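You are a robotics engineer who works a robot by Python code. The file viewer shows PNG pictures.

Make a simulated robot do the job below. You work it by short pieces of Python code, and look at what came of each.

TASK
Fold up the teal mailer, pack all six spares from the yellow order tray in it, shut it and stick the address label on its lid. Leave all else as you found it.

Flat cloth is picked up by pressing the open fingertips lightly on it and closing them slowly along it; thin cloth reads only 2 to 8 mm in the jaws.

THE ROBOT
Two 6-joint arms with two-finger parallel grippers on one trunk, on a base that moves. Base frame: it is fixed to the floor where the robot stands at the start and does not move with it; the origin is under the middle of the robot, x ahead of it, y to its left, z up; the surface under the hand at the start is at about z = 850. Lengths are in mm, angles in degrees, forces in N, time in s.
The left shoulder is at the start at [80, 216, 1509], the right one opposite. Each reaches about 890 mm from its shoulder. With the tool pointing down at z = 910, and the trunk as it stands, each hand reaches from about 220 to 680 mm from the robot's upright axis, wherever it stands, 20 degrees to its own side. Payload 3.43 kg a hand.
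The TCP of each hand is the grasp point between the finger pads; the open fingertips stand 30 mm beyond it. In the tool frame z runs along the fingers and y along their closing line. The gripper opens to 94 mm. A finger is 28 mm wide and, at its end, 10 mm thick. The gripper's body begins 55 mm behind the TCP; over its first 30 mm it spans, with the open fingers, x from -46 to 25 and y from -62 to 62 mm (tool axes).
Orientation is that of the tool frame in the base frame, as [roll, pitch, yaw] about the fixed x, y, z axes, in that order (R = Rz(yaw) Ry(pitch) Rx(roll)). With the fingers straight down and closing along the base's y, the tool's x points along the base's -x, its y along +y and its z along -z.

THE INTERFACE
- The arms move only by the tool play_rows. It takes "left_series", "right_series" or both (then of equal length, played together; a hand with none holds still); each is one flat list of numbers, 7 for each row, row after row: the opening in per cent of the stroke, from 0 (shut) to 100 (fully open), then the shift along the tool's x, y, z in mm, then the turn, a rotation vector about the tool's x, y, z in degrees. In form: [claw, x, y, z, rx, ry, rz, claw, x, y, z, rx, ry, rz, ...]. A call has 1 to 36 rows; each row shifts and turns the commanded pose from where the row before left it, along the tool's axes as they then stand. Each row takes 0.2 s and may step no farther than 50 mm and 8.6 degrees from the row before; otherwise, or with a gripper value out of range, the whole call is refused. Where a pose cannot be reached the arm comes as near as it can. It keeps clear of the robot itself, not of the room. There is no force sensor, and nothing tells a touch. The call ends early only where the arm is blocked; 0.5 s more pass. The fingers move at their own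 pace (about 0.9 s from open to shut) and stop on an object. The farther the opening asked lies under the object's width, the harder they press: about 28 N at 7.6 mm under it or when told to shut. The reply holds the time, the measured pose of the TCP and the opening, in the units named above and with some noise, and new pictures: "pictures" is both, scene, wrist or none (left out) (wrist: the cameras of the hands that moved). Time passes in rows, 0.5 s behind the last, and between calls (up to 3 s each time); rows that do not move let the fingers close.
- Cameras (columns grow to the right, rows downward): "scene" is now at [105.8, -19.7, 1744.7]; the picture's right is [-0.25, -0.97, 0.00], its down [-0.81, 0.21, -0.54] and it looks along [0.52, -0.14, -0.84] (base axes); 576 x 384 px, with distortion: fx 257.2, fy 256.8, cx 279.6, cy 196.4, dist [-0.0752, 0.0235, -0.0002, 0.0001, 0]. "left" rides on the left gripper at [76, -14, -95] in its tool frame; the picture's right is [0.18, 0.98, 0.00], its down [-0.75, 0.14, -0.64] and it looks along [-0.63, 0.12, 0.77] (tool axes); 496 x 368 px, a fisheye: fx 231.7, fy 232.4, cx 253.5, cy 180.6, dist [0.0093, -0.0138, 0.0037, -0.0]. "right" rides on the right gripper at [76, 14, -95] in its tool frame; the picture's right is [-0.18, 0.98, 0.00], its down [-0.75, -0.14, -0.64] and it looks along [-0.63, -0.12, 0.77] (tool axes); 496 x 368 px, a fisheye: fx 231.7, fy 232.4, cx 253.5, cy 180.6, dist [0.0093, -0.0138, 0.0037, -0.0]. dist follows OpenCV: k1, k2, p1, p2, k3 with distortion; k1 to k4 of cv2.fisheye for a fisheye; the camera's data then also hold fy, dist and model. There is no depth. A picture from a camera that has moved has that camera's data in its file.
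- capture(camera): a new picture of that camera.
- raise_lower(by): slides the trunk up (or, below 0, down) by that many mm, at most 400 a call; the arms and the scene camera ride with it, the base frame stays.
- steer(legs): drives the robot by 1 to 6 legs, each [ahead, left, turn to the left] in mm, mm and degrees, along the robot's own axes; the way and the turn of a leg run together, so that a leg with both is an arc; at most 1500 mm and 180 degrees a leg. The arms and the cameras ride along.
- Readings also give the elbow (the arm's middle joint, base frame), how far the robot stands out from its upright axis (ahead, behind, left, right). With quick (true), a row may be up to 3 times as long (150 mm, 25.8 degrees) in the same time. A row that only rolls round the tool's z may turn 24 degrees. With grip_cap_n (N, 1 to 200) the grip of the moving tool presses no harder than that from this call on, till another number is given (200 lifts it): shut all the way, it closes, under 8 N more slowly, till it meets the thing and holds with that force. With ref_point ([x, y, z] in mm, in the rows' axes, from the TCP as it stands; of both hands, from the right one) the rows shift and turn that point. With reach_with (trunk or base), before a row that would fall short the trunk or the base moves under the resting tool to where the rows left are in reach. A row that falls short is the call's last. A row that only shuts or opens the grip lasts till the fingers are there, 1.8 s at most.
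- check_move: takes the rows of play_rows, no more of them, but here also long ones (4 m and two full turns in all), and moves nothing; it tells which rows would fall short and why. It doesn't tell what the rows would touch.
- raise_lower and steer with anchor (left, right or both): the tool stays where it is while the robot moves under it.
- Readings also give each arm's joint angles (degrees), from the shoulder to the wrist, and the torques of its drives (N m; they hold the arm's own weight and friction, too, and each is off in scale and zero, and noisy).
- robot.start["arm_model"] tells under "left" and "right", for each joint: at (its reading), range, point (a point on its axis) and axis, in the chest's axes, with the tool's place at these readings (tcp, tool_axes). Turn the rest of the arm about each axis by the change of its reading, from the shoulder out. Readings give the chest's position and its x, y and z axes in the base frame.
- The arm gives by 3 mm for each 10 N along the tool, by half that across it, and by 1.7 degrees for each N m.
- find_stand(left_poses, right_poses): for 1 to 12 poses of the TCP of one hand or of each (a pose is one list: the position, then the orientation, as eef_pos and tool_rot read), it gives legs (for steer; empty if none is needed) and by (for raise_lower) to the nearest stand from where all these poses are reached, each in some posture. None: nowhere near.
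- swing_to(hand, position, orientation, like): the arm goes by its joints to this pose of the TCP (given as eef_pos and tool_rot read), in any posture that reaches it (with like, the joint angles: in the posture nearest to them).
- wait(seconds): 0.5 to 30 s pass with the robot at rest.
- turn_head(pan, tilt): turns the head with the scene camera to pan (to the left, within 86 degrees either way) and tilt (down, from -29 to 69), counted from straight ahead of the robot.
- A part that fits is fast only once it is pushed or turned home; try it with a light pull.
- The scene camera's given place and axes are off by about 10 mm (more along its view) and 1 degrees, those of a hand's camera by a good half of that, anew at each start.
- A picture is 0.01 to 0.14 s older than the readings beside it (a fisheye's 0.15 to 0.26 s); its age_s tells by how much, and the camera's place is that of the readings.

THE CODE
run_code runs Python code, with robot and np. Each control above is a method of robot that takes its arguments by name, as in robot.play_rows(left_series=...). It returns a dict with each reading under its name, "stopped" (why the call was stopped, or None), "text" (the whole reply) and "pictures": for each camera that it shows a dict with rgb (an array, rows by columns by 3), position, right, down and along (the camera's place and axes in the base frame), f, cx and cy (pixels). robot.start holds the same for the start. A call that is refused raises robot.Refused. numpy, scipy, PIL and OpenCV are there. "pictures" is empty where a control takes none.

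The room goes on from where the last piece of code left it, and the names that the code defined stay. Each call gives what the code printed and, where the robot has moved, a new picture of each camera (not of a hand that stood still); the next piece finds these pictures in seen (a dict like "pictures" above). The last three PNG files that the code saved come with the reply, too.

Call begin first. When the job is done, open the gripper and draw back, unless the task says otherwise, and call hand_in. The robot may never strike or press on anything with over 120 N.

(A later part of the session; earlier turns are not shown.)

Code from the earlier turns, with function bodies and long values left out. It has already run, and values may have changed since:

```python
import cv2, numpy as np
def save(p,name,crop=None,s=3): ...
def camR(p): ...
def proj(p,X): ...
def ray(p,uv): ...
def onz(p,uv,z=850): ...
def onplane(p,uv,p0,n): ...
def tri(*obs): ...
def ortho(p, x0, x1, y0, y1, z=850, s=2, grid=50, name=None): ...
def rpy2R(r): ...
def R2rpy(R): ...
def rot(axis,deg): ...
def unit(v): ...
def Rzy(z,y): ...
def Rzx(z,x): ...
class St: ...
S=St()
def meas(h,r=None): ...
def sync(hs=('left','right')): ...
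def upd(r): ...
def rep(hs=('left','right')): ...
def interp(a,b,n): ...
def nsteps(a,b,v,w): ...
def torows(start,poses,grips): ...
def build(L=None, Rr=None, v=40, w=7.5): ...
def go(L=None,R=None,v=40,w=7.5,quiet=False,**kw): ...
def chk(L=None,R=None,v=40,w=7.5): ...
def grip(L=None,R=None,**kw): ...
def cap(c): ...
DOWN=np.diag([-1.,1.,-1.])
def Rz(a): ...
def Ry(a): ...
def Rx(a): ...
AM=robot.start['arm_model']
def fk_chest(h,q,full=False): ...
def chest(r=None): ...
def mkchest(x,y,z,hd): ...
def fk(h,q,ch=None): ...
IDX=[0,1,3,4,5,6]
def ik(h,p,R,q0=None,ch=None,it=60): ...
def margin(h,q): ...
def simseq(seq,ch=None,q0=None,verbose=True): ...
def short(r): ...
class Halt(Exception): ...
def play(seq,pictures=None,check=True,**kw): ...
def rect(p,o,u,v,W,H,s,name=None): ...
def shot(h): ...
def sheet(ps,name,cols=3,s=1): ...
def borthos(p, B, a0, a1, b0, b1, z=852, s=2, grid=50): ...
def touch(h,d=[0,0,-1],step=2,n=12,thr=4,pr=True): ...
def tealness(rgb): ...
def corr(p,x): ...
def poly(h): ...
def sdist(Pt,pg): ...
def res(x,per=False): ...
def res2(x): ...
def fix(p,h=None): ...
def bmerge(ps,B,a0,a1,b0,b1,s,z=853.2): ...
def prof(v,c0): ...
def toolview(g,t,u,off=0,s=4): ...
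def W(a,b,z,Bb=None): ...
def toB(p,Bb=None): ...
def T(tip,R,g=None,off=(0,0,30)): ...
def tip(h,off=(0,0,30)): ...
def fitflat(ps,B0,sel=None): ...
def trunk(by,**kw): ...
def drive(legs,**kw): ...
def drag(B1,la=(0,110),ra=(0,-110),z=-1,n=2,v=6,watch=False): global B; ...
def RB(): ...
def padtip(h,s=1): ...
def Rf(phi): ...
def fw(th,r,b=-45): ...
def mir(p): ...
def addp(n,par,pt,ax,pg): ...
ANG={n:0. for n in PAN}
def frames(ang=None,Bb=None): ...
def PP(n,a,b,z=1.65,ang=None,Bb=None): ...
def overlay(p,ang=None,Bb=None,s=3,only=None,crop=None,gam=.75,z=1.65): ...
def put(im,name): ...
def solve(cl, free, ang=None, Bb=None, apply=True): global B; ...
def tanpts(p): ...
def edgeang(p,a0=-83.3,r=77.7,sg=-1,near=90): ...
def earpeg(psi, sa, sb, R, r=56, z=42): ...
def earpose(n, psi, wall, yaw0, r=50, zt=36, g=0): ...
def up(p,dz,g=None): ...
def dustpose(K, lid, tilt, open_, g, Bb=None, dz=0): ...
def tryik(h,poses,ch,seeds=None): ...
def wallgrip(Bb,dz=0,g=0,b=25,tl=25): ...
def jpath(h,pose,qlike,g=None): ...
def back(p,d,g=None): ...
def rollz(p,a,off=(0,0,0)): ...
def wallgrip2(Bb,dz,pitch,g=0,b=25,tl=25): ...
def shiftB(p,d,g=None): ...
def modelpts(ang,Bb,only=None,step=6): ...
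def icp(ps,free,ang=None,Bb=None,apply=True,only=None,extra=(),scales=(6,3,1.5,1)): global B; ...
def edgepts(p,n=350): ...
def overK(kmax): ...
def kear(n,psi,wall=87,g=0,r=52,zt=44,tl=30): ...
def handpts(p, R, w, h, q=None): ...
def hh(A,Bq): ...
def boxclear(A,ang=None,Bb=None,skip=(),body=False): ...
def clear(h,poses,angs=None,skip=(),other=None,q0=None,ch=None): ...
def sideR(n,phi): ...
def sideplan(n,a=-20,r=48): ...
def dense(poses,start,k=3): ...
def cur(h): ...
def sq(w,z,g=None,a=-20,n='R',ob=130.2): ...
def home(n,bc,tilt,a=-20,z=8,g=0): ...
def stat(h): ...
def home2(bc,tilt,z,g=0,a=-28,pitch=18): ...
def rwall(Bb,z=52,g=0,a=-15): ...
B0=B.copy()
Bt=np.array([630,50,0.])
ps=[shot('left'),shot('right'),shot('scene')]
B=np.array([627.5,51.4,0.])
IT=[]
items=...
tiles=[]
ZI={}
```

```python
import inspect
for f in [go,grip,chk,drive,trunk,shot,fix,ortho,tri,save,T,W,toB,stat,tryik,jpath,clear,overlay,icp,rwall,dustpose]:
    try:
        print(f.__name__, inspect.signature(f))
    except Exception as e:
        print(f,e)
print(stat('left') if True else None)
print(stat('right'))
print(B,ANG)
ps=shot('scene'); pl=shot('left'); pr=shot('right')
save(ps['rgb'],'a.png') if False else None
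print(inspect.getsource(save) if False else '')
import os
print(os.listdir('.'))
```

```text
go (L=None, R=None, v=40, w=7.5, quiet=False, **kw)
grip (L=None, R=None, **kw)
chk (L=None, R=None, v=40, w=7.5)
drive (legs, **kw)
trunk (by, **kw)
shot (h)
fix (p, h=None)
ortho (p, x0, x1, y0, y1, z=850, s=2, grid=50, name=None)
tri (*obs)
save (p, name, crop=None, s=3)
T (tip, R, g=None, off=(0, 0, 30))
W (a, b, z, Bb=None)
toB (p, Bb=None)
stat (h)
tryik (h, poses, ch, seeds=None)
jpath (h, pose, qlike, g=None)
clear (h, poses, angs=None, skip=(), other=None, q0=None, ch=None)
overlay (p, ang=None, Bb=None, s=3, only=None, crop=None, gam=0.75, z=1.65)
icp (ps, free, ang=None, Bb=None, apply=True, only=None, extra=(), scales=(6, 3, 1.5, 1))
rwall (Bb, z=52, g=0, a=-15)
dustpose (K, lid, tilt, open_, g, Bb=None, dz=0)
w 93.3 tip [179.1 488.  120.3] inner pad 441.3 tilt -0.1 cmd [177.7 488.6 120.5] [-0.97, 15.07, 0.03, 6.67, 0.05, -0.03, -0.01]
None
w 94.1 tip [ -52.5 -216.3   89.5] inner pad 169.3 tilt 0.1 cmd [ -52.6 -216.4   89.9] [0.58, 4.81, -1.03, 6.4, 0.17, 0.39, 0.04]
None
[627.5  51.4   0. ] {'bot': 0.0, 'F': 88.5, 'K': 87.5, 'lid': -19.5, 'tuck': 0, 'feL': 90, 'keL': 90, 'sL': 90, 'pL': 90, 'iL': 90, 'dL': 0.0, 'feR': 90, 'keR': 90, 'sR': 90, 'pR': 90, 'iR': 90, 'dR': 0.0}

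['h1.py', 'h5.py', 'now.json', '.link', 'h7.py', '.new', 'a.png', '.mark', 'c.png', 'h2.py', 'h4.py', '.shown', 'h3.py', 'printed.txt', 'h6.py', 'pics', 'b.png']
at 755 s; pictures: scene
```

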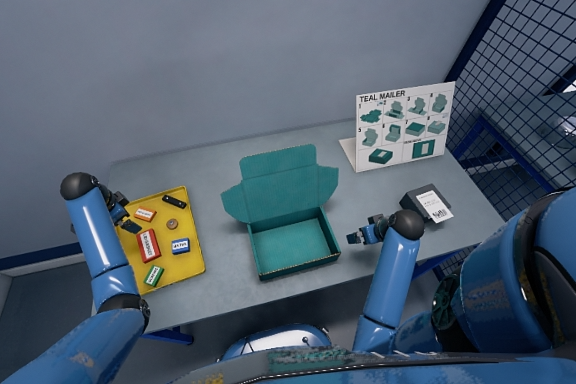

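```python
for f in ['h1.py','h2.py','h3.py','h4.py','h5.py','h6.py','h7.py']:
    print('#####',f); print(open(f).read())
save(pl,'a.png',s=2); save(ps,'b.png',crop=(100,130,360,300),s=4)
```

```text
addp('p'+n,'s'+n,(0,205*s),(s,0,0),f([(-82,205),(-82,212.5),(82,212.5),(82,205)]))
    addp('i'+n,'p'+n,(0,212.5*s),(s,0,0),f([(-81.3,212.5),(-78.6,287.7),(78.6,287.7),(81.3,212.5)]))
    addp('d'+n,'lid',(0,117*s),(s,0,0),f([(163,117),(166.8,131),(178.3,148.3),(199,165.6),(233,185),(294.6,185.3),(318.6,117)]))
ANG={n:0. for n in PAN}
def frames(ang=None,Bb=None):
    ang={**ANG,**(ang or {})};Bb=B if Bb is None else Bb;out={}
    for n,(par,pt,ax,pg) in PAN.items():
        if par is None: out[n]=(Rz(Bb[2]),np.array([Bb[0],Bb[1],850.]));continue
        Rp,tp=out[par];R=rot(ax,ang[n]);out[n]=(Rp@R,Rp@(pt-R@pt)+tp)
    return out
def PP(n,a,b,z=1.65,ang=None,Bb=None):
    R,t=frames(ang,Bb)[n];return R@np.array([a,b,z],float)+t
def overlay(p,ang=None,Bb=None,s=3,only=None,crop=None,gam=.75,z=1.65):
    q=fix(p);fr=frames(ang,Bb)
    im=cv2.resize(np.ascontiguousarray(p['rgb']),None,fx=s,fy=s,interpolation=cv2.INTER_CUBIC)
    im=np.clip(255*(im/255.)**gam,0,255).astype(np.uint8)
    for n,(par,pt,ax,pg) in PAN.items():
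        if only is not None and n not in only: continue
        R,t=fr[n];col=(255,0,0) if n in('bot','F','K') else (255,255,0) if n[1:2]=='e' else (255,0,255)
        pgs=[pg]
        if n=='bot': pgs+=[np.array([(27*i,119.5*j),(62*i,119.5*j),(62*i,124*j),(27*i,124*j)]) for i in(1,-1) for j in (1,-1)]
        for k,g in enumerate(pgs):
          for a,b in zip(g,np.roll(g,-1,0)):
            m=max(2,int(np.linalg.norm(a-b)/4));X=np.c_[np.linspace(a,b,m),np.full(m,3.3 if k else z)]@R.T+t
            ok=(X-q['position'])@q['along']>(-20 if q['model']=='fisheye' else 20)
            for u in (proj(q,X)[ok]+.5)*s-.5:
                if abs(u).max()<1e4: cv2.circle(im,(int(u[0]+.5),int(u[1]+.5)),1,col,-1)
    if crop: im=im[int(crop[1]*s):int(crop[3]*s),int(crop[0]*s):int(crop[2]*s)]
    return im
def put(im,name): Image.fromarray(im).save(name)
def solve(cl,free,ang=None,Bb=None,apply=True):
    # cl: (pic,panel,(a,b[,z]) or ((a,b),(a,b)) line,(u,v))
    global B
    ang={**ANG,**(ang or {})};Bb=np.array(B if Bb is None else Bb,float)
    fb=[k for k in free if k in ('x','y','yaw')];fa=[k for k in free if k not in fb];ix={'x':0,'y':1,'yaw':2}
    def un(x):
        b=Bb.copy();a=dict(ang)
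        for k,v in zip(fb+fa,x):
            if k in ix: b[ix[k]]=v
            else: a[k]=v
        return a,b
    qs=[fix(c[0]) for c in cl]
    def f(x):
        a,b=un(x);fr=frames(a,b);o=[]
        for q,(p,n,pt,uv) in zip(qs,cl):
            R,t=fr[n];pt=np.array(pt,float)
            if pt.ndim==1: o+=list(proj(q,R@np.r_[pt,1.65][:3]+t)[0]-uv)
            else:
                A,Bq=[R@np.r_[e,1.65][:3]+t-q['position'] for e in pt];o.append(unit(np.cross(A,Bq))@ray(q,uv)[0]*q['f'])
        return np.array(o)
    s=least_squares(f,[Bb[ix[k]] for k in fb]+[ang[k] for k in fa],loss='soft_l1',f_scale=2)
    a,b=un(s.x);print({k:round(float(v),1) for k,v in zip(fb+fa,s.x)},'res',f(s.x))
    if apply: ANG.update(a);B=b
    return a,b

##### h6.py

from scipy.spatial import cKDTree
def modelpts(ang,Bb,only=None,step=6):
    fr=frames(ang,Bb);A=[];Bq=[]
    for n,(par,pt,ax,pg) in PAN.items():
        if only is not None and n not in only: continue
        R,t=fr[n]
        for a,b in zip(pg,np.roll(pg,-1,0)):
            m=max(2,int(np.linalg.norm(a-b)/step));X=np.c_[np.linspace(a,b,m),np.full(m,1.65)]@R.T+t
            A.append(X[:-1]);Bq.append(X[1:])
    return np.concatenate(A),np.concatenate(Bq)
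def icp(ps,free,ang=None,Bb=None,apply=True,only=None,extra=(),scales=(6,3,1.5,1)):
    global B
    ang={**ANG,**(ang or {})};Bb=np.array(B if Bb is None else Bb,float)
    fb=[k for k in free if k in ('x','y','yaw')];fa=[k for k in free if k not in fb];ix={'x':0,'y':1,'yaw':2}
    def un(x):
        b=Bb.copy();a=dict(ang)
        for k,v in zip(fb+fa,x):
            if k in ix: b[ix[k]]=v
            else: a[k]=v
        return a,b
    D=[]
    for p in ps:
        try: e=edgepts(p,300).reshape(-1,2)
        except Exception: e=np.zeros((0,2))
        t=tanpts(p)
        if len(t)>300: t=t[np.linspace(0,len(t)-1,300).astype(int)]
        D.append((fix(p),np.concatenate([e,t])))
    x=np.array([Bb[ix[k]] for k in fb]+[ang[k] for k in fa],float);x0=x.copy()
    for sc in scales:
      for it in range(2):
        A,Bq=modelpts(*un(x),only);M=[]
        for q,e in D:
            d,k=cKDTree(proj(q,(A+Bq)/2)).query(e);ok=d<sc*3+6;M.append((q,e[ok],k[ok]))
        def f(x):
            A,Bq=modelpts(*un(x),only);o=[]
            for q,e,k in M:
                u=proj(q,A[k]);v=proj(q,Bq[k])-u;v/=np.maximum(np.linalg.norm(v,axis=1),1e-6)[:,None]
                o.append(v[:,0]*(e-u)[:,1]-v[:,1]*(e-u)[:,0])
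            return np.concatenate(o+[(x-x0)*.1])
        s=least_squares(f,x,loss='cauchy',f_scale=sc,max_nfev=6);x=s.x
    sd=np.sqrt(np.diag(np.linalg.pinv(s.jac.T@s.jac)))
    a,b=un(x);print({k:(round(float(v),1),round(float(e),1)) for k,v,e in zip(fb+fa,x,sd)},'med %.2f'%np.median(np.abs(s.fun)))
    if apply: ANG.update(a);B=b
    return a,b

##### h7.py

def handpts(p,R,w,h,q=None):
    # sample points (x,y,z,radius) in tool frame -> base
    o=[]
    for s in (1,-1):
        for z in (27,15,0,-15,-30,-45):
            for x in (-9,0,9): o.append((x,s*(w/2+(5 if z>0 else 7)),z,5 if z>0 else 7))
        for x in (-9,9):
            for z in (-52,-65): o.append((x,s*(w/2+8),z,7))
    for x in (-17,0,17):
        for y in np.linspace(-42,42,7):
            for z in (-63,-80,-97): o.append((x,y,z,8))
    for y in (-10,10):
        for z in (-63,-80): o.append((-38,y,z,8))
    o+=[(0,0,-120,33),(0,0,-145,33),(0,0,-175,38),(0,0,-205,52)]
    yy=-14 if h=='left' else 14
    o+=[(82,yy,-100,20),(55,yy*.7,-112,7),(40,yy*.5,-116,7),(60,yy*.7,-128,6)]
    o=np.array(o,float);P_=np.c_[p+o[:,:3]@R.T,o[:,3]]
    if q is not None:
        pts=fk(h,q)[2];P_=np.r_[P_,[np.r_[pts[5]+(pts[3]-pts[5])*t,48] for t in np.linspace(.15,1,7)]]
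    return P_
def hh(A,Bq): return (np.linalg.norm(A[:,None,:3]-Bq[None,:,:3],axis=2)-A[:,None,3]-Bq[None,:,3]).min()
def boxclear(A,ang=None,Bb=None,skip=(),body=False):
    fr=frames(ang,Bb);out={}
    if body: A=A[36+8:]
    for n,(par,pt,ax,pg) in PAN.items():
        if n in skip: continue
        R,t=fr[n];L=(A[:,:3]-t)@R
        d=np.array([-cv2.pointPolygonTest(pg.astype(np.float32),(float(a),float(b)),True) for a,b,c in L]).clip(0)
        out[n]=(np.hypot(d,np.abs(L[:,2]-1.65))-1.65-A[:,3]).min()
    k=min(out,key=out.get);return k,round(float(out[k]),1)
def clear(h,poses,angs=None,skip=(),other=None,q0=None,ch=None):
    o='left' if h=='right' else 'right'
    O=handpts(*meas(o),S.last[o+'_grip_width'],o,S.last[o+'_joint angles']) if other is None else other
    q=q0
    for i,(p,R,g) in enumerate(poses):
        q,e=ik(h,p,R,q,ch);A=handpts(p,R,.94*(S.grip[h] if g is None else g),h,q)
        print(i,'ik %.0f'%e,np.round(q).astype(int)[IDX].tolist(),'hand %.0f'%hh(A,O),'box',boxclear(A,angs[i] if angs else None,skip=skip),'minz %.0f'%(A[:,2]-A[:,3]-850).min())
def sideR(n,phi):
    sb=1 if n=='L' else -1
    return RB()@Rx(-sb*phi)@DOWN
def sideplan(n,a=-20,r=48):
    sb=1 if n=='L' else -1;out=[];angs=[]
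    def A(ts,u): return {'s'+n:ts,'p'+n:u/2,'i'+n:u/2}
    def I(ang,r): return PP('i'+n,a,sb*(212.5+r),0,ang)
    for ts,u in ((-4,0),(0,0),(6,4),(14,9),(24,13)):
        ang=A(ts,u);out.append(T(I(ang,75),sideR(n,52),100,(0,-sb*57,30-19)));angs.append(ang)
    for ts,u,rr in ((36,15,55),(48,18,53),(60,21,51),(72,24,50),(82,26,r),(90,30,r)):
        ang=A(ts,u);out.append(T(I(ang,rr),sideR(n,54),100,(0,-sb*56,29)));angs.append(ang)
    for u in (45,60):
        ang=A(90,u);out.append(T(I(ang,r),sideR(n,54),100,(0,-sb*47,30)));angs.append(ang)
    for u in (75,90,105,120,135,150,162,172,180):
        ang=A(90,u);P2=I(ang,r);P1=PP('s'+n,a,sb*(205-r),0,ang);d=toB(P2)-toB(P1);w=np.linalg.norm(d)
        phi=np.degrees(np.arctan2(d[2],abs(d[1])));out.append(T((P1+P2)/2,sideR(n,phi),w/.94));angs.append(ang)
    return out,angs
at 755 s; pictures: a.png, b.png
```

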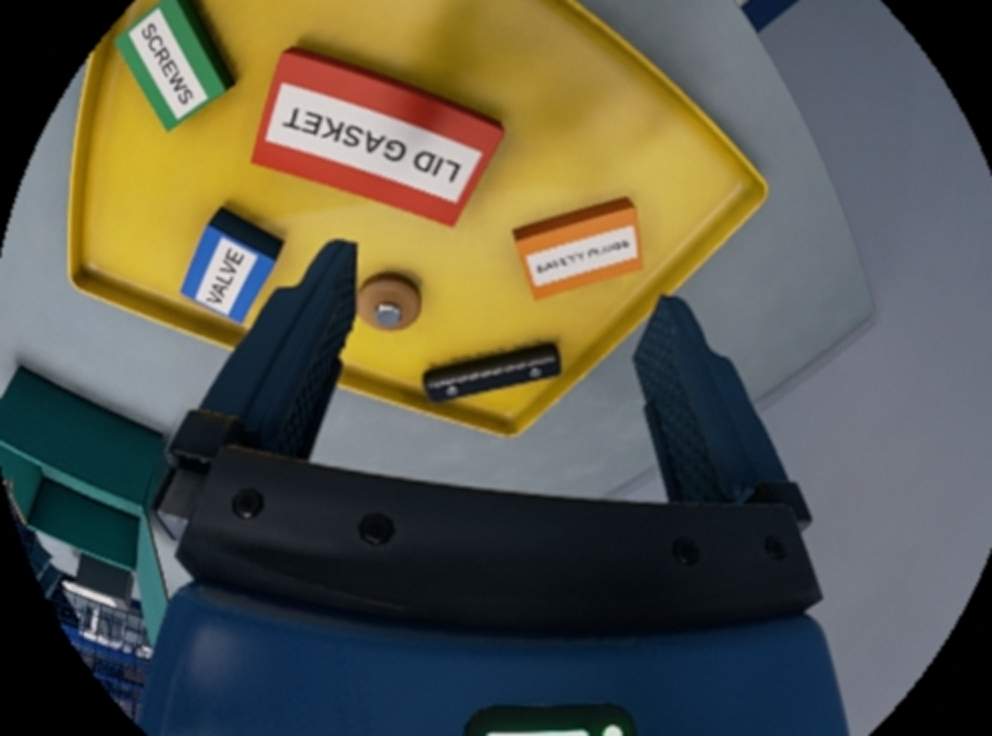

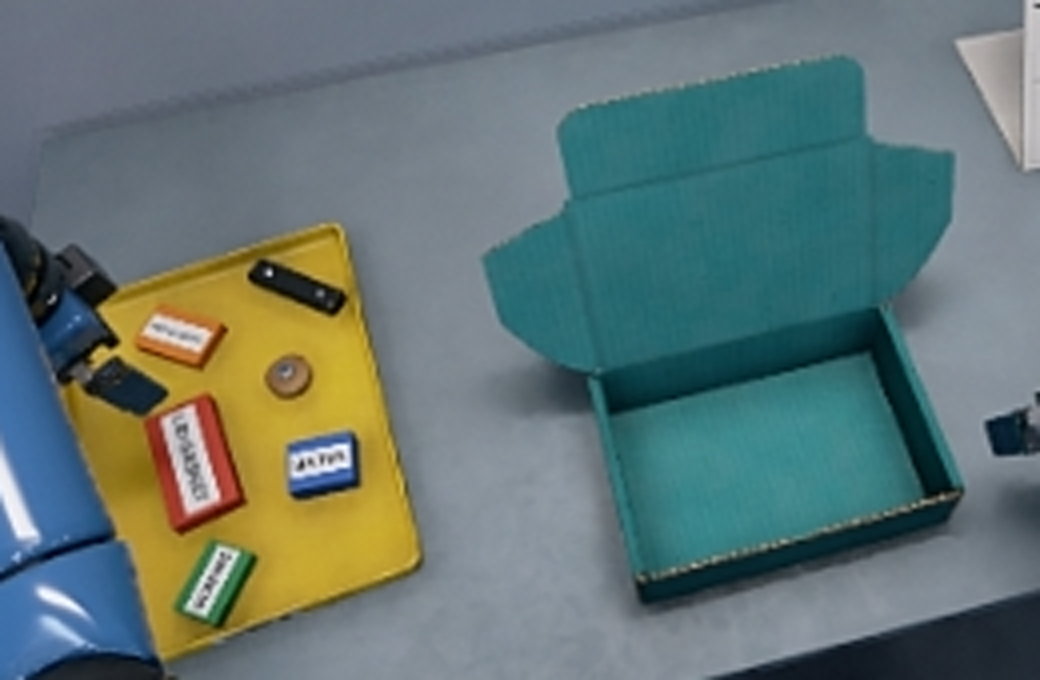

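```python
c0,C0=chest(); print(c0, S.last['left_joint angles'], S.last['right_joint angles'])
print(AM['left']['range'])
picks={'gasket':(755,525,13.5),'valve':(722.5,415,-89),'valve2':(722.5,415,91),'screws':(645,508,-32),'plugs':(888,539,59),'plugs2':(888,539,-121),'handle':(912,430,50),'handle2':(912,430,-130),'knob':(815,441,0)}
for zc in (1340,1370,1400,1454):
    ch=mkchest(c0[0],c0[1],zc,-.3);print('---',zc)
    for k,(x,y,yw) in picks.items():
        o=[];q=None
        for z in (1000,950,886):
            q,e=ik('left',np.array([x,y,z]),Rz(yw)@DOWN,q,ch,it=120);o.append((int(e),int(margin('left',q))))
        print(k,o,np.round(q)[IDX])
    for k,(a,b,yw) in {'h':(-50,0,-90),'h2':(-50,0,90),'g':(22,0,0),'v':(49,72,0),'s':(-11,70,0),'p':(41,-71,0),'k':(-18,-70,0)}.items():
        o=[];q=None
        for z in (1000,950,889):
            q,e=ik('left',W(a,b,z-850),Rz(yw)@DOWN,q,ch,it=120);o.append((int(e),int(margin('left',q))))
        print(k,o,np.round(q)[IDX])
```

```text
[ 214.2  202.  1452.1] [14.8, 22.8, 0.0, 86.2, 2.6, -99.2, -73.9] [36.7, -15.5, 0.0, 124.3, 11.8, -92.8, -34.6]
[[-107.0, 107.0], [-66.0, 124.0], [0.0, 0.0], [2.0, 147.0], [-164.0, 164.0], [-115.0, 115.0], [-172.0, 172.0]]
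--- 1340
gasket [(72, 0), (30, 0), (0, 4)] [  13.   21.   90.   -0. -111.    0.]
valve [(98, 0), (49, 0), (0, 1)] [  -0.   14.  100.   -0. -114.  -89.]
valve2 [(98, 0), (49, 0), (0, 1)] [  -0.   14.  100.   -0. -114.   91.]
screws [(133, 0), (72, 0), (8, 0)] [  15.    4.  113.   -0. -115.  -47.]
plugs [(0, 4), (0, 11), (0, 22)] [ 12.  46.  46.  -0. -92.  47.]
plugs2 [(0, 4), (0, 11), (0, 22)] [  12.   46.   46.   -0.  -92. -133.]
handle [(0, 6), (0, 14), (0, 26)] [  1.  50.  39.  -0. -89.  49.]
handle2 [(0, 6), (0, 14), (0, 26)] [   1.   50.   39.   -0.  -89. -131.]
knob [(43, 0), (5, 0), (0, 8)] [   3.   28.   78.   -0. -106.   -3.]
h [(78, 0), (34, 0), (0, 3)] [ -52.   19.   93.    0. -112.  -38.]
h2 [(78, 0), (34, 0), (0, 3)] [ -52.   19.   93.    0. -112.  142.]
g [(50, 0), (11, 0), (0, 7)] [ -46.   27.   81.    0. -108.   46.]
v [(67, 0), (25, 0), (0, 4)] [ -37.   22.   88.    0. -110.   38.]
s [(93, 0), (46, 0), (0, 1)] [ -42.   15.   98.    0. -114.   43.]
p [(4, 0), (0, 6), (0, 15)] [-49.  39.  60.   0. -99.  49.]
k [(31, 0), (0, 0), (0, 10)] [ -54.   31.   73.    0. -104.   54.]
--- 1370
gasket [(47, 0), (5, 0), (0, 9)] [  13.   20.   86.   -0. -106.    0.]
valve [(68, 0), (22, 0), (0, 6)] [  -0.   13.   96.   -0. -109.  -89.]
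valve2 [(68, 0), (22, 0), (0, 6)] [  -0.   13.   96.   -0. -109.   91.]
screws [(95, 0), (41, 0), (0, 3)] [  15.    2.  109.   -0. -111.  -47.]
plugs [(0, 8), (0, 16), (0, 29)] [ 12.  47.  38.  -0. -86.  47.]
plugs2 [(0, 8), (0, 16), (0, 29)] [  12.   47.   38.   -0.  -86. -133.]
handle [(0, 10), (0, 19), (0, 26)] [  1.  52.  29.  -0. -81.  49.]
handle2 [(0, 10), (0, 19), (0, 26)] [   1.   52.   29.   -0.  -81. -131.]
knob [(20, 0), (0, 3), (0, 14)] [   3.   28.   73.   -0. -101.   -3.]
h [(52, 0), (9, 0), (0, 8)] [ -52.   18.   89.    0. -107.  -38.]
h2 [(52, 0), (9, 0), (0, 8)] [ -52.   18.   89.    0. -107.  142.]
g [(26, 0), (0, 2), (0, 12)] [ -46.   26.   77.    0. -103.   46.]
v [(42, 0), (1, 0), (0, 9)] [ -37.   21.   84.    0. -105.   38.]
s [(64, 0), (19, 0), (0, 6)] [ -42.   14.   95.    0. -109.   43.]
p [(0, 3), (0, 10), (0, 21)] [-49.  39.  55.   0. -94.  49.]
k [(9, 0), (0, 5), (0, 15)] [-54.  31.  68.   0. -99.  54.]
--- 1400
gasket [(21, 0), (0, 3), (0, 14)] [  13.   19.   81.   -0. -100.    0.]
valve [(40, 0), (0, 0), (0, 11)] [  -0.   12.   92.   -0. -104.  -89.]
valve2 [(40, 0), (0, 0), (0, 11)] [  -0.   12.   92.   -0. -104.   91.]
screws [(62, 0), (12, 0), (0, 8)] [  15.    1.  105.   -0. -106.  -47.]
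plugs [(0, 13), (0, 21), (0, 23)] [ 12.  51.  25.  -0. -76.  47.]
plugs2 [(0, 13), (0, 21), (0, 23)] [  12.   51.   25.   -0.  -77. -133.]
handle [(0, 15), (0, 25), (9, 8)] [  1.  59.  10.  -0. -69.  49.]
handle2 [(0, 15), (0, 25), (9, 8)] [   1.   59.   10.   -0.  -69. -131.]
knob [(0, 0), (0, 8), (0, 19)] [  3.  28.  68.  -0. -96.  -3.]
h [(26, 0), (0, 2), (0, 13)] [ -52.   17.   84.    0. -102.  -38.]
h2 [(26, 0), (0, 2), (0, 13)] [ -52.   17.   84.    0. -102.  142.]
g [(3, 0), (0, 7), (0, 17)] [-46.  26.  72.   0. -98.  46.]
v [(17, 0), (0, 4), (0, 14)] [ -37.   21.   80.    0. -100.   38.]
s [(37, 0), (0, 1), (0, 11)] [ -42.   13.   90.    0. -103.   43.]
p [(0, 7), (0, 15), (0, 27)] [-49.  39.  48.   0. -88.  49.]
k [(0, 2), (0, 10), (0, 20)] [-54.  31.  63.   0. -94.  54.]
--- 1454
gasket [(0, 4), (0, 12), (0, 24)] [ 13.  19.  71.  -0. -91.   0.]
valve [(0, 1), (0, 9), (0, 21)] [ -0.  11.  82.  -0. -94. -89.]
valve2 [(0, 1), (0, 9), (0, 21)] [ -0.  11.  82.  -0. -94.  91.]
screws [(8, 0), (0, 7), (0, 18)] [ 15.   1.  96.  -0. -96. -47.]
plugs [(0, 22), (0, 28), (21, 0)] [ 12.  58.   2.  -0. -60.  47.]
plugs2 [(0, 22), (0, 28), (21, 0)] [  12.   58.    2.   -0.  -60. -133.]
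handle [(0, 26), (1, 13), (32, 15)] [  1.  51.  17.  -0. -68.  49.]
handle2 [(0, 26), (1, 13), (32, 15)] [   1.   51.   17.   -0.  -68. -131.]
knob [(0, 9), (0, 17), (0, 29)] [  3.  29.  56.  -0. -85.  -3.]
h [(0, 3), (0, 12), (0, 22)] [-52.  17.  75.   0. -92. -38.]
h2 [(0, 3), (0, 12), (0, 22)] [-52.  17.  75.   0. -92. 142.]
g [(0, 7), (0, 16), (0, 27)] [-46.  26.  61.   0. -87.  46.]
v [(0, 5), (0, 13), (0, 24)] [-37.  21.  70.   0. -90.  38.]
s [(0, 1), (0, 10), (0, 21)] [-42.  13.  81.   0. -94.  43.]
p [(0, 16), (0, 25), (0, 25)] [-49.  45.  27.   0. -72.  49.]
k [(0, 11), (0, 19), (0, 31)] [-54.  33.  50.   0. -83.  54.]
at 755 s; pictures: none, as the robot has not moved
```

```python
go(L=((860,470,1045),Ry(-5)@Rz(-30)@DOWN,100),R=((610,-200,1060),Ry(-30)@DOWN,100))
trunk(-72)
print(chest()[0])
V1=shot('left')
go(L=((885,440,950),Rz(0)@DOWN,100)); robot.wait(seconds=.5); V2=shot('left')
go(L=((905,425,940),Rz(50)@DOWN,100)); robot.wait(seconds=.5); V3=shot('left')
save(V1,'a.png',s=2);save(V2,'b.png',s=2);save(V3,'c.png',s=2)
```

```text
left p [ 860.9  467.9 1043.3] z [0.08, -0.0, -1.0] y [0.5, 0.87, 0.04] err [ 0.9 -2.1 -1.7] ang 0.3 w 93.3 q [6, 35, 0, 74, 1, -104, -35]
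right p [ 607.4 -199.1 1062.5] z [0.5, -0.0, -0.87] y [0.0, 1.0, -0.0] err [-2.6  0.9  2.5] ang 0.3 w 94.1 q [41, -6, 0, 130, 19, -101, -33]
chest [214.3, 201.9, 1378.4] None
[ 214.3  201.9 1378.4]
left p [884.8 439.1 949.3] z [-0.0, -0.0, -1.0] y [-0.0, 1.0, -0.0] err [-0.2 -0.9 -0.7] ang 0.2 w 93.3 q [2, 42, 0, 58, 0, -100, -2]
left p [905.2 424.3 939.4] z [-0.0, -0.0, -1.0] y [-0.77, 0.64, 0.0] err [ 0.2 -0.7 -0.6] ang 0.3 w 93.3 q [1, 48, 0, 46, 0, -94, 50]
at 763 s; pictures: scene, right, left, a.png, b.png, c.png
```

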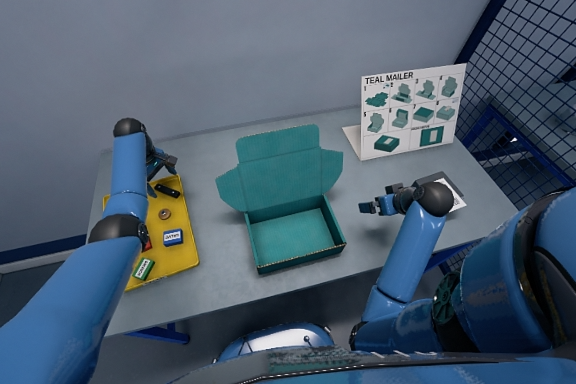

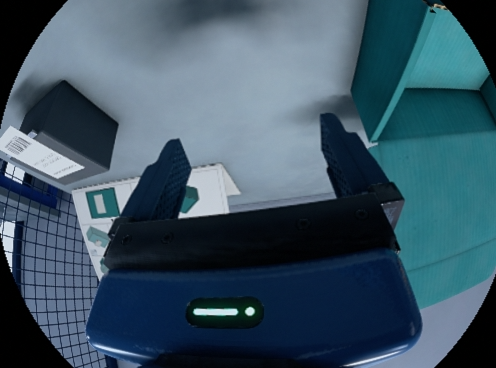

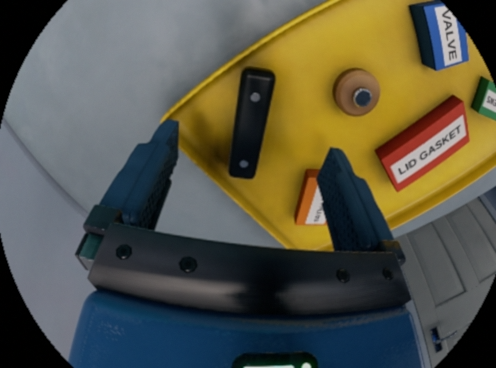

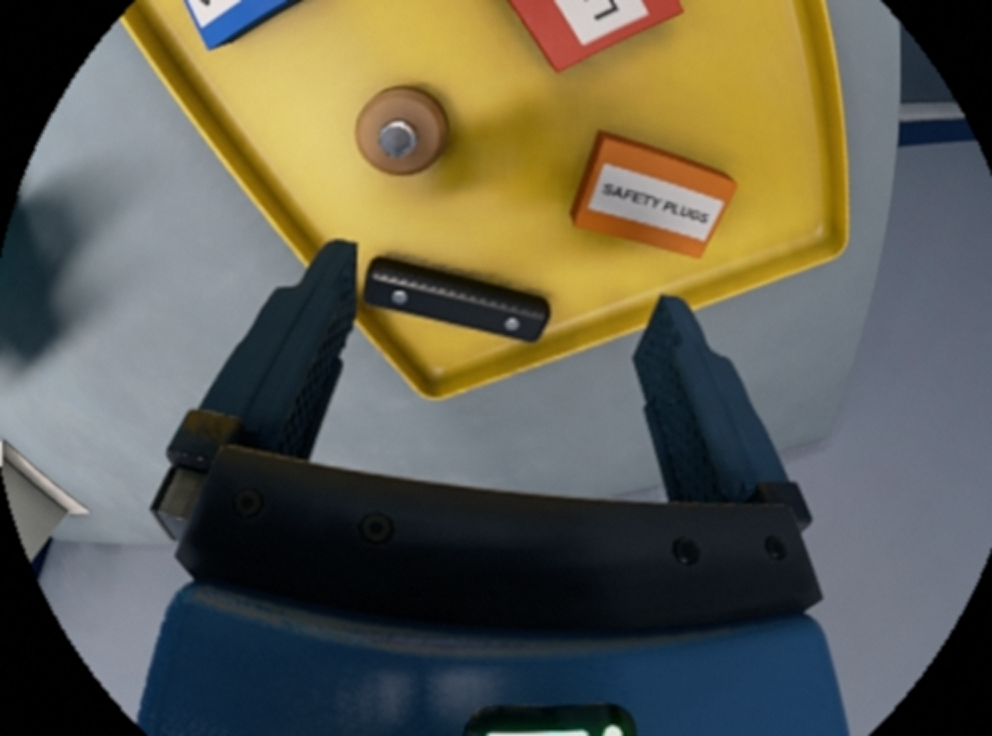

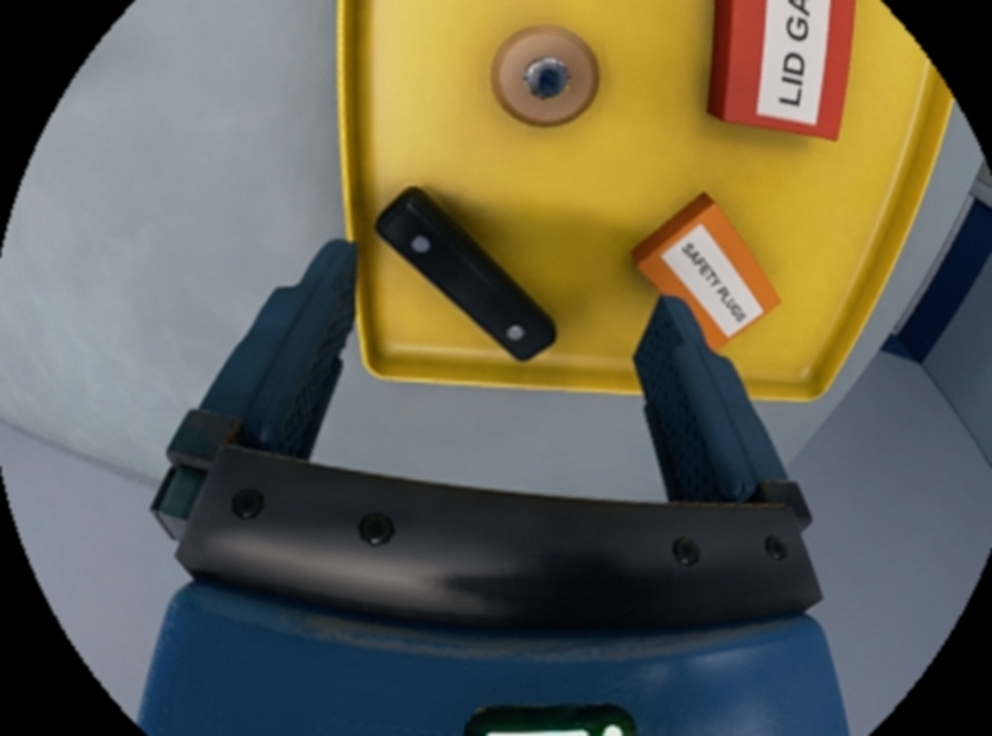

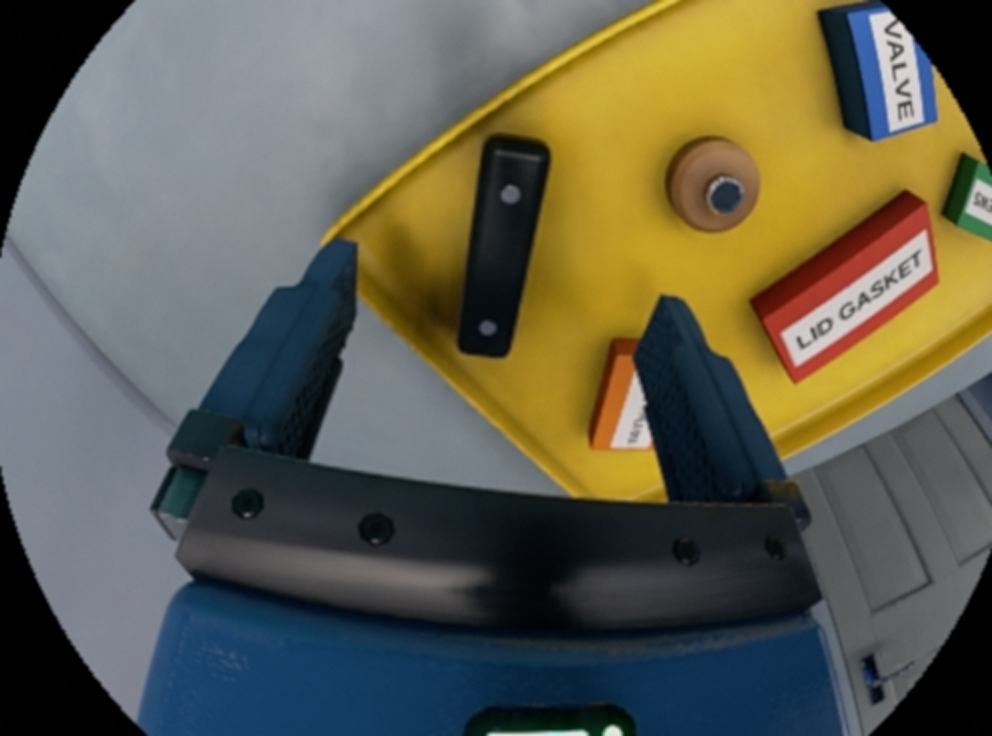

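```python
def u2(u,v,s=2): return ((u+.5)/s-.5,(v+.5)/s-.5)
F1,F2,F3,F0=[fix(p) for p in (V1,V2,V3,pl)]
r1=tri((F1,u2(400,297)),(F2,u2(421,244)),(F3,u2(510,194)),(F0,u2(452,390)));print(r1)
r2=tri((F1,u2(512,324)),(F2,u2(515,332)),(F3,u2(487,327)),(F0,u2(535,373)));print(r2)
kn=tri((F1,u2(397,140)),(F2,u2(546,78)),(F3,u2(726,195)),(F0,u2(388,316)));print(kn)
d=r2[0]-r1[0];print((r1[0]+r2[0])/2,np.degrees(np.arctan2(d[1],d[0])))
for z in (860,865,870): print(z,onz(F2,[u2(491,77),u2(599,77),u2(545,25),u2(545,127)],z).tolist())
print(tri((F1,u2(570,215)),(F2,u2(635,262))), tri((F1,u2(701,256)),(F2,u2(720,347))))
print(tri((F1,u2(430,399)),(F2,u2(371,376)),(F3,u2(321,243))))
ortho(F2,780,990,350,600,z=866,s=4,grid=20,name='a.png');
```

```text
(array([893.8, 405.7, 870.5]), [0.7, 0.2, 0.8, 0.9])
(array([930.5, 452.8, 871.3]), [0.9, 0.3, 0.8, 0.7])
(array([819.3, 441. , 872.5]), [1.2, 0.9, 0.6, 0.7])
[912.1 429.3 870.9] 52.08306689246546
860 [[823.4487807414217, 421.68291226158726, 860.0], [814.2546493172524, 461.1500655580873, 860.0], [799.2767536563167, 436.96806916967904, 860.0], [838.971900346422, 445.7881027369919, 860.0]]
865 [[822.977471596266, 421.75839862266287, 865.0], [814.034375571748, 460.1479457654334, 865.0], [799.4654344764707, 436.6262115429292, 865.0], [838.0767499101106, 445.205424031082, 865.0]]
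870 [[822.5061624511104, 421.83388498373847, 870.0], [813.8141018262435, 459.14582597277945, 870.0], [799.6541152966247, 436.28435391617927, 870.0], [837.1815994737993, 444.6227453251721, 870.0]]
(array([886.5, 498.8, 861. ]), [1.7, 1.8]) (array([918.5, 556.6, 872.1]), [1.0, 1.0])
(array([971. , 385.7, 869.7]), [0.6, 1.4, 2.4])
at 763 s; pictures: a.png
```

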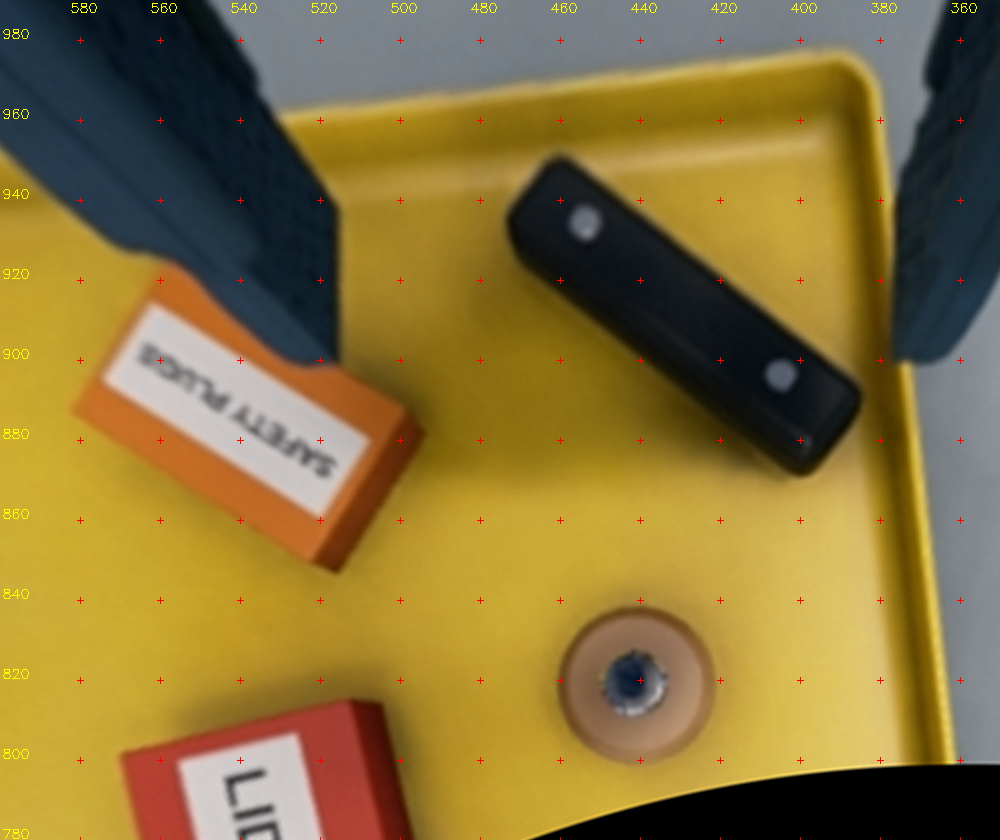

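```python
Rh=Rz(52)@DOWN
go(L=((912,429,925),Rh,47));grip(L=47,quiet=True)
go(L=((912,429,905),Rh,47),v=12); robot.wait(seconds=.5)
p=shot('left');save(p,'a.png',s=2)
```

```text
left p [912.  427.7 925.2] z [0.0, -0.0, -1.0] y [-0.79, 0.61, -0.01] err [ 0.  -1.3  0.2] ang 0.4 w 43.6 q [1, 50, 0, 39, 0, -88, 51]
left p [912.4 429.7 904.5] z [0.0, -0.0, -1.0] y [-0.79, 0.61, -0.0] err [ 0.4  0.7 -0.5] ang 0.3 w 43.6 q [1, 52, 0, 32, 0, -83, 51]
at 767 s; pictures: scene, left, a.png
```

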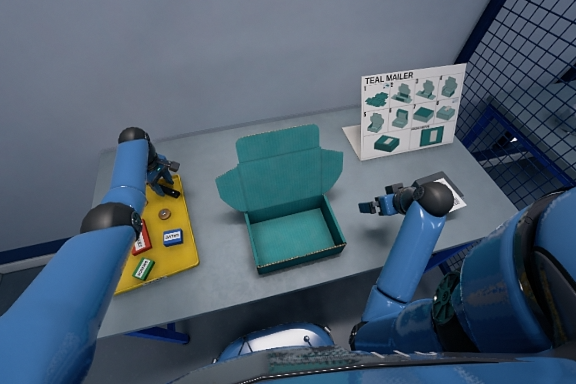

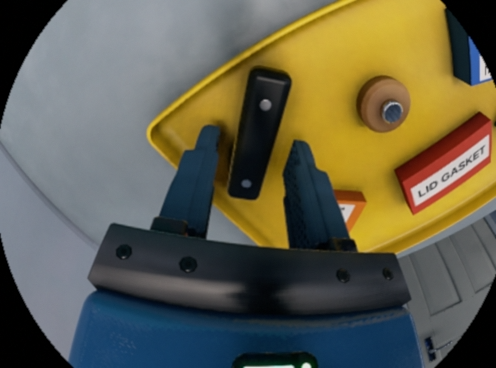

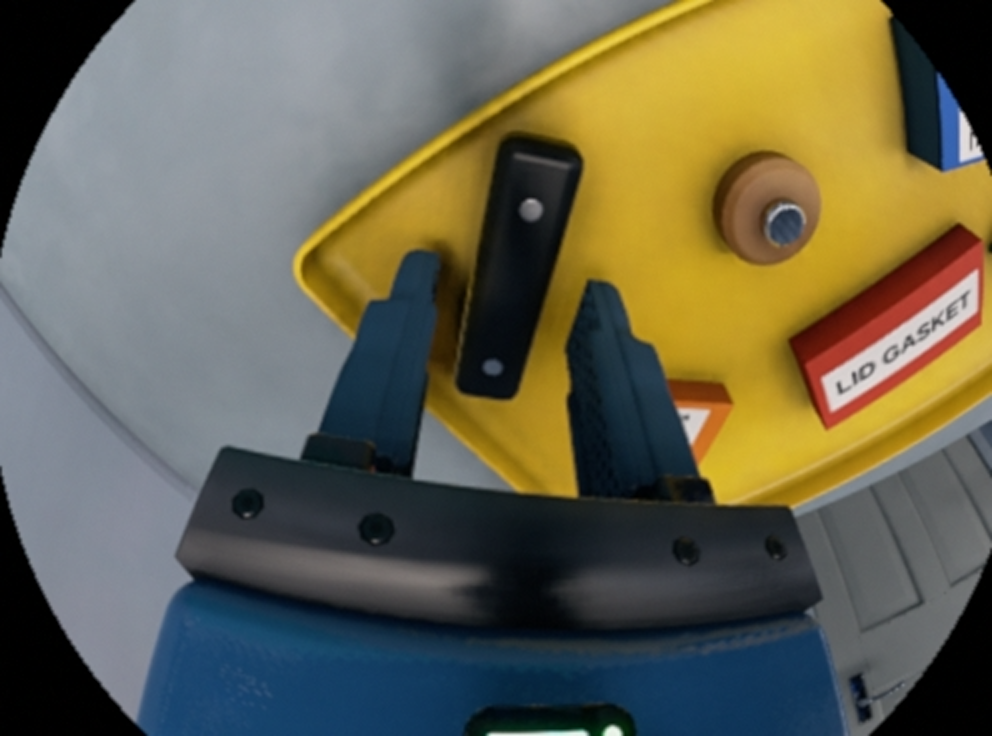

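```python
go(L=((912,429,886),Rh,47),v=10)
grip(L=0,grip_cap_n=20)
robot.wait(seconds=.5)
go(L=((912,429,930),Rh,0),v=15)
go(L=((890,425,950),Rh,0),v=20)
trunk(75)
p=shot('left');save(p,'a.png',s=2); rep(['left'])
```

```text
left p [912.7 430.  884.6] z [0.0, -0.0, -1.0] y [-0.79, 0.61, -0.0] err [ 0.7  1.  -1.4] ang 0.3 w 43.6 q [1, 55, 0, 22, 0, -76, 51]
left p [911.8 428.6 885.9] z [0.0, -0.0, -1.0] y [-0.79, 0.61, -0.0] err [-0.2 -0.4 -0.1] ang 0.3 w 25.2 q [1, 55, 0, 21, 0, -76, 51]
left p [910.  428.6 929.3] z [0.0, -0.0, -1.0] y [-0.79, 0.61, -0.0] err [-2.  -0.4 -0.7] ang 0.3 w 25.2 q [1, 49, 0, 41, 0, -90, 51]
left p [889.  423.8 951.3] z [0.0, -0.0, -1.0] y [-0.79, 0.61, -0.0] err [-1.  -1.2  1.3] ang 0.3 w 25.2 q [1, 43, 0, 56, 0, -99, 52]
chest [213.9, 201.9, 1455.1] None
left p [ 889.1  425.1 1024.4] z [0.0, -0.0, -1.0] y [-0.79, 0.61, -0.0] err [0. 0. 0.] ang 0.0 w 25.2 q [1, 43, 0, 56, 0, -99, 52]
at 773 s; pictures: scene, right, left, a.png
```

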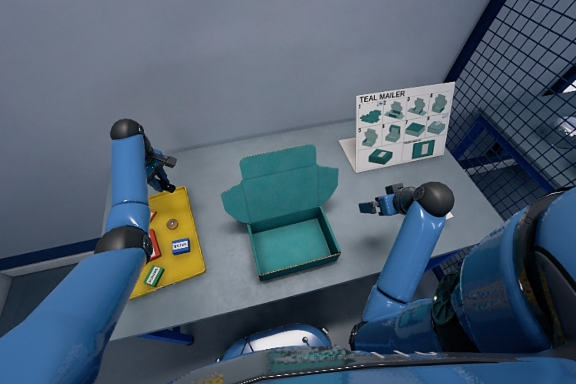

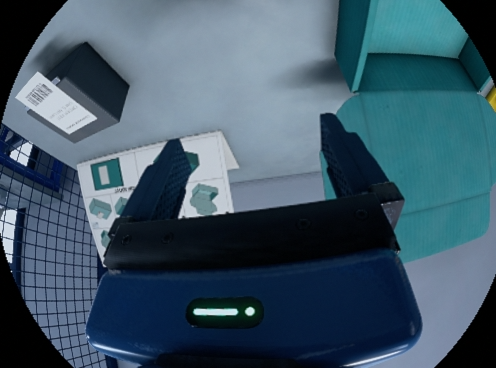

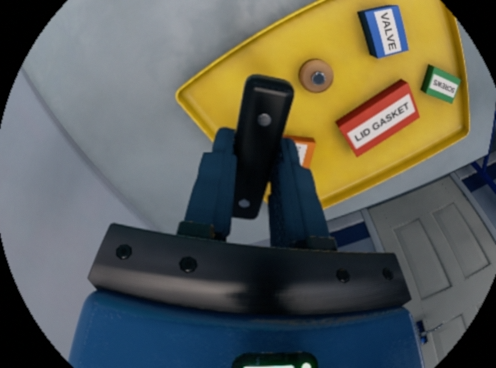

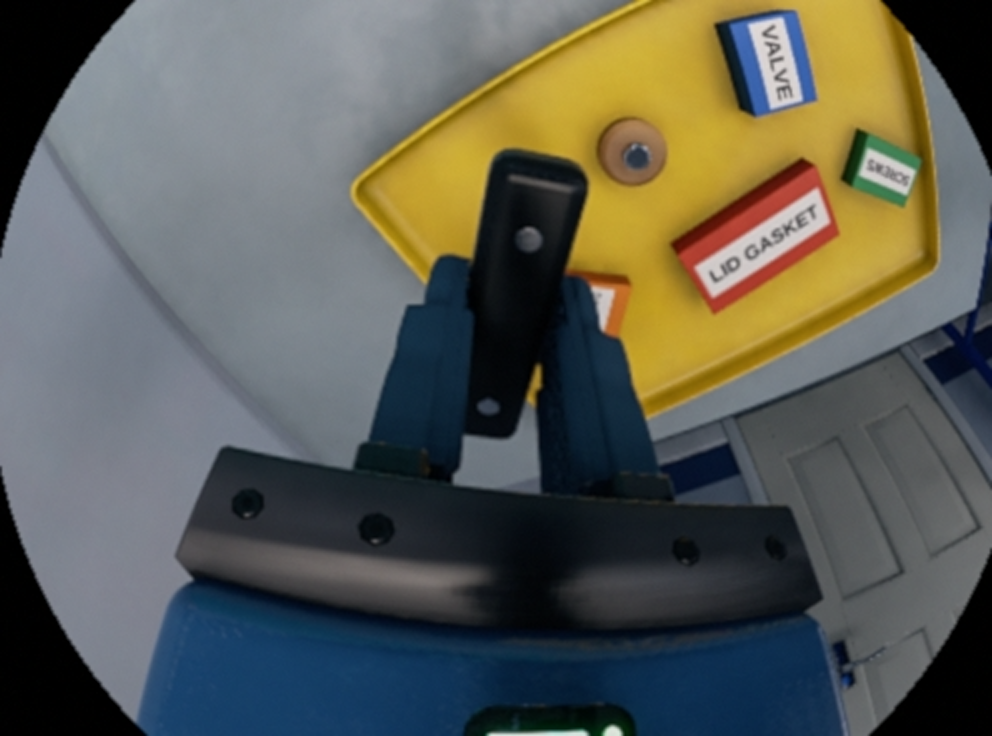

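```python
R9=Rz(90)@DOWN
go(L=[((760,400,1000),Rz(70)@DOWN,0),((650,300,990),R9,0),(W(-45,0,135),R9,0)],v=35)
robot.wait(seconds=.6)
pl=shot('left');ps=shot('scene');pr=shot('right')
put(overlay(pl,s=2),'a.png');put(overlay(pr,s=2),'b.png')
```

```text
left small margin 0.6 [ -18.1    5.3    0.   109.1   -0.  -114.4  108.2]
left p [583.3  50.1 987.6] z [-0.0, -0.0, -1.0] y [-1.0, 0.01, -0.0] err [ 0.8 -1.3  2.6] ang 0.3 w 25.2 q [-52, 19, 0, 90, 0, -109, 142]
at 779 s; pictures: scene, left, a.png, b.png
```

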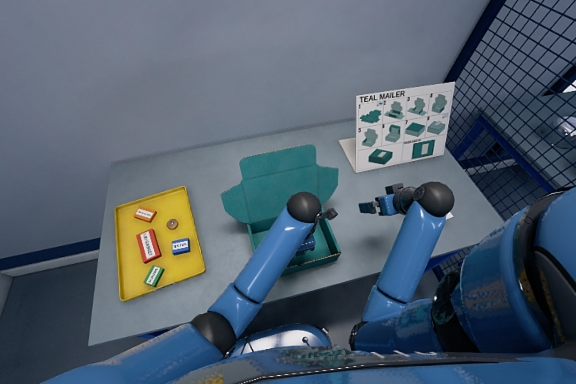

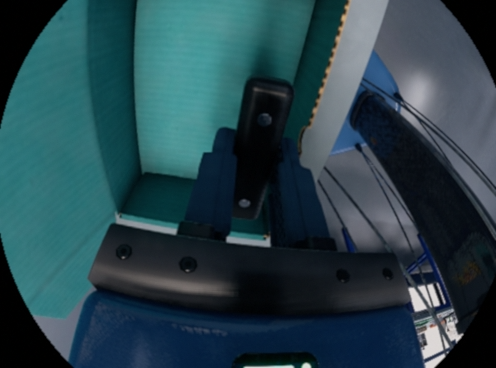

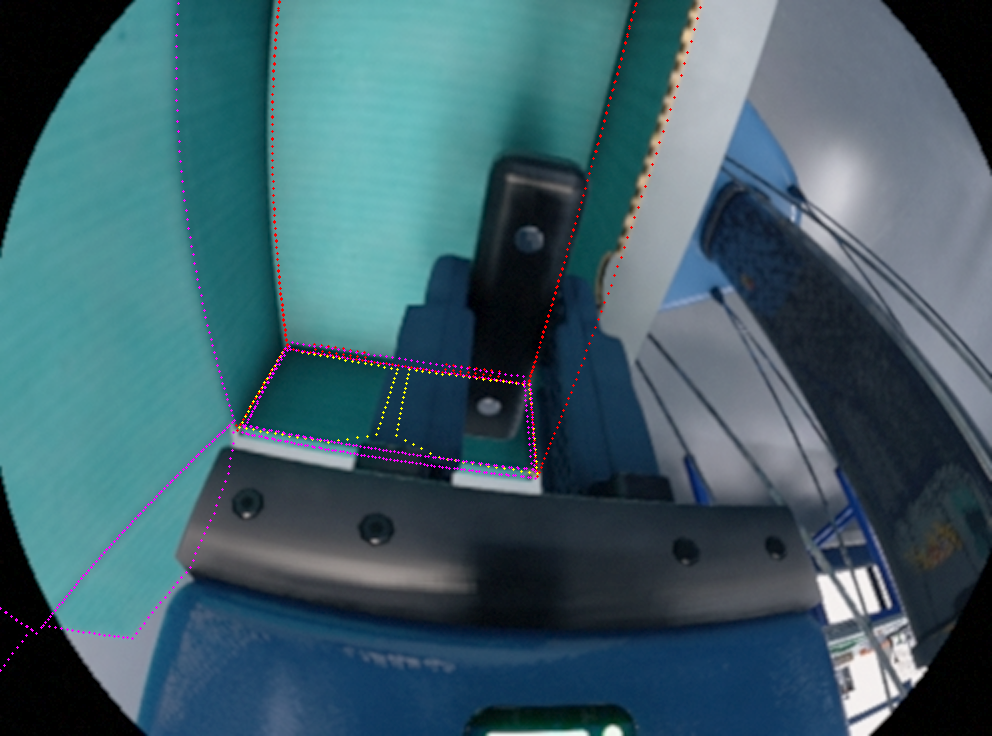

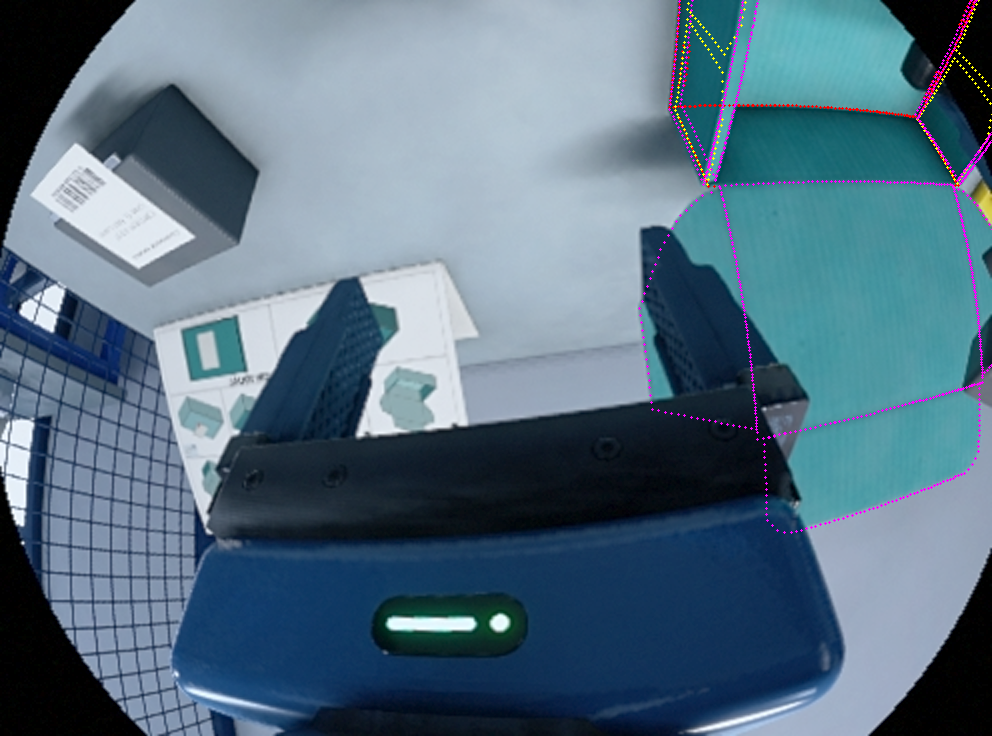

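```python
Rt=Ry(6)@R9
go(L=[T(W(-44,0,70),Ry(3)@R9,0),T(W(-48,0,30),Rt,0)],v=20)
go(L=T(W(-51,0,8),Rt,0),v=8)
robot.wait(seconds=.5);print(toB(tip('left')))
grip(L=36)
p=shot('left');save(p,'a.png',s=2)
go(L=[T(W(-47,0,45),Rt,36),T(W(-38,0,105),R9,36)],v=20,grip_cap_n=200)
p=shot('left');put(overlay(p,s=2,only=['bot','F']),'b.png')
```

```text
left p [582.4  48.3 909. ] z [-0.1, 0.0, -0.99] y [-0.99, 0.01, 0.1] err [-0.2 -3.1 -0.8] ang 0.3 w 25.2 q [-50, 20, 0, 74, 4, -98, 140]
left p [578.9  49.9 889.1] z [-0.1, 0.0, -0.99] y [-0.99, 0.01, 0.1] err [-0.7 -1.5  1.3] ang 0.3 w 25.2 q [-50, 20, 0, 70, 4, -94, 140]
[-51.7  -1.4   9.3]
left p [577.4  48.6 889.6] z [-0.1, 0.0, -0.99] y [-0.99, 0.0, 0.1] err [-2.2 -2.8  1.8] ang 0.4 w 34.4 q [-50, 20, 0, 70, 4, -94, 140]
left p [590.8  50.3 987.2] z [-0.0, 0.0, -1.0] y [-1.0, 0.0, 0.0] err [ 1.3 -1.1  2.2] ang 0.3 w 34.4 q [-51, 20, 0, 89, 0, -109, 141]
at 785 s; pictures: scene, left, a.png, b.png
```

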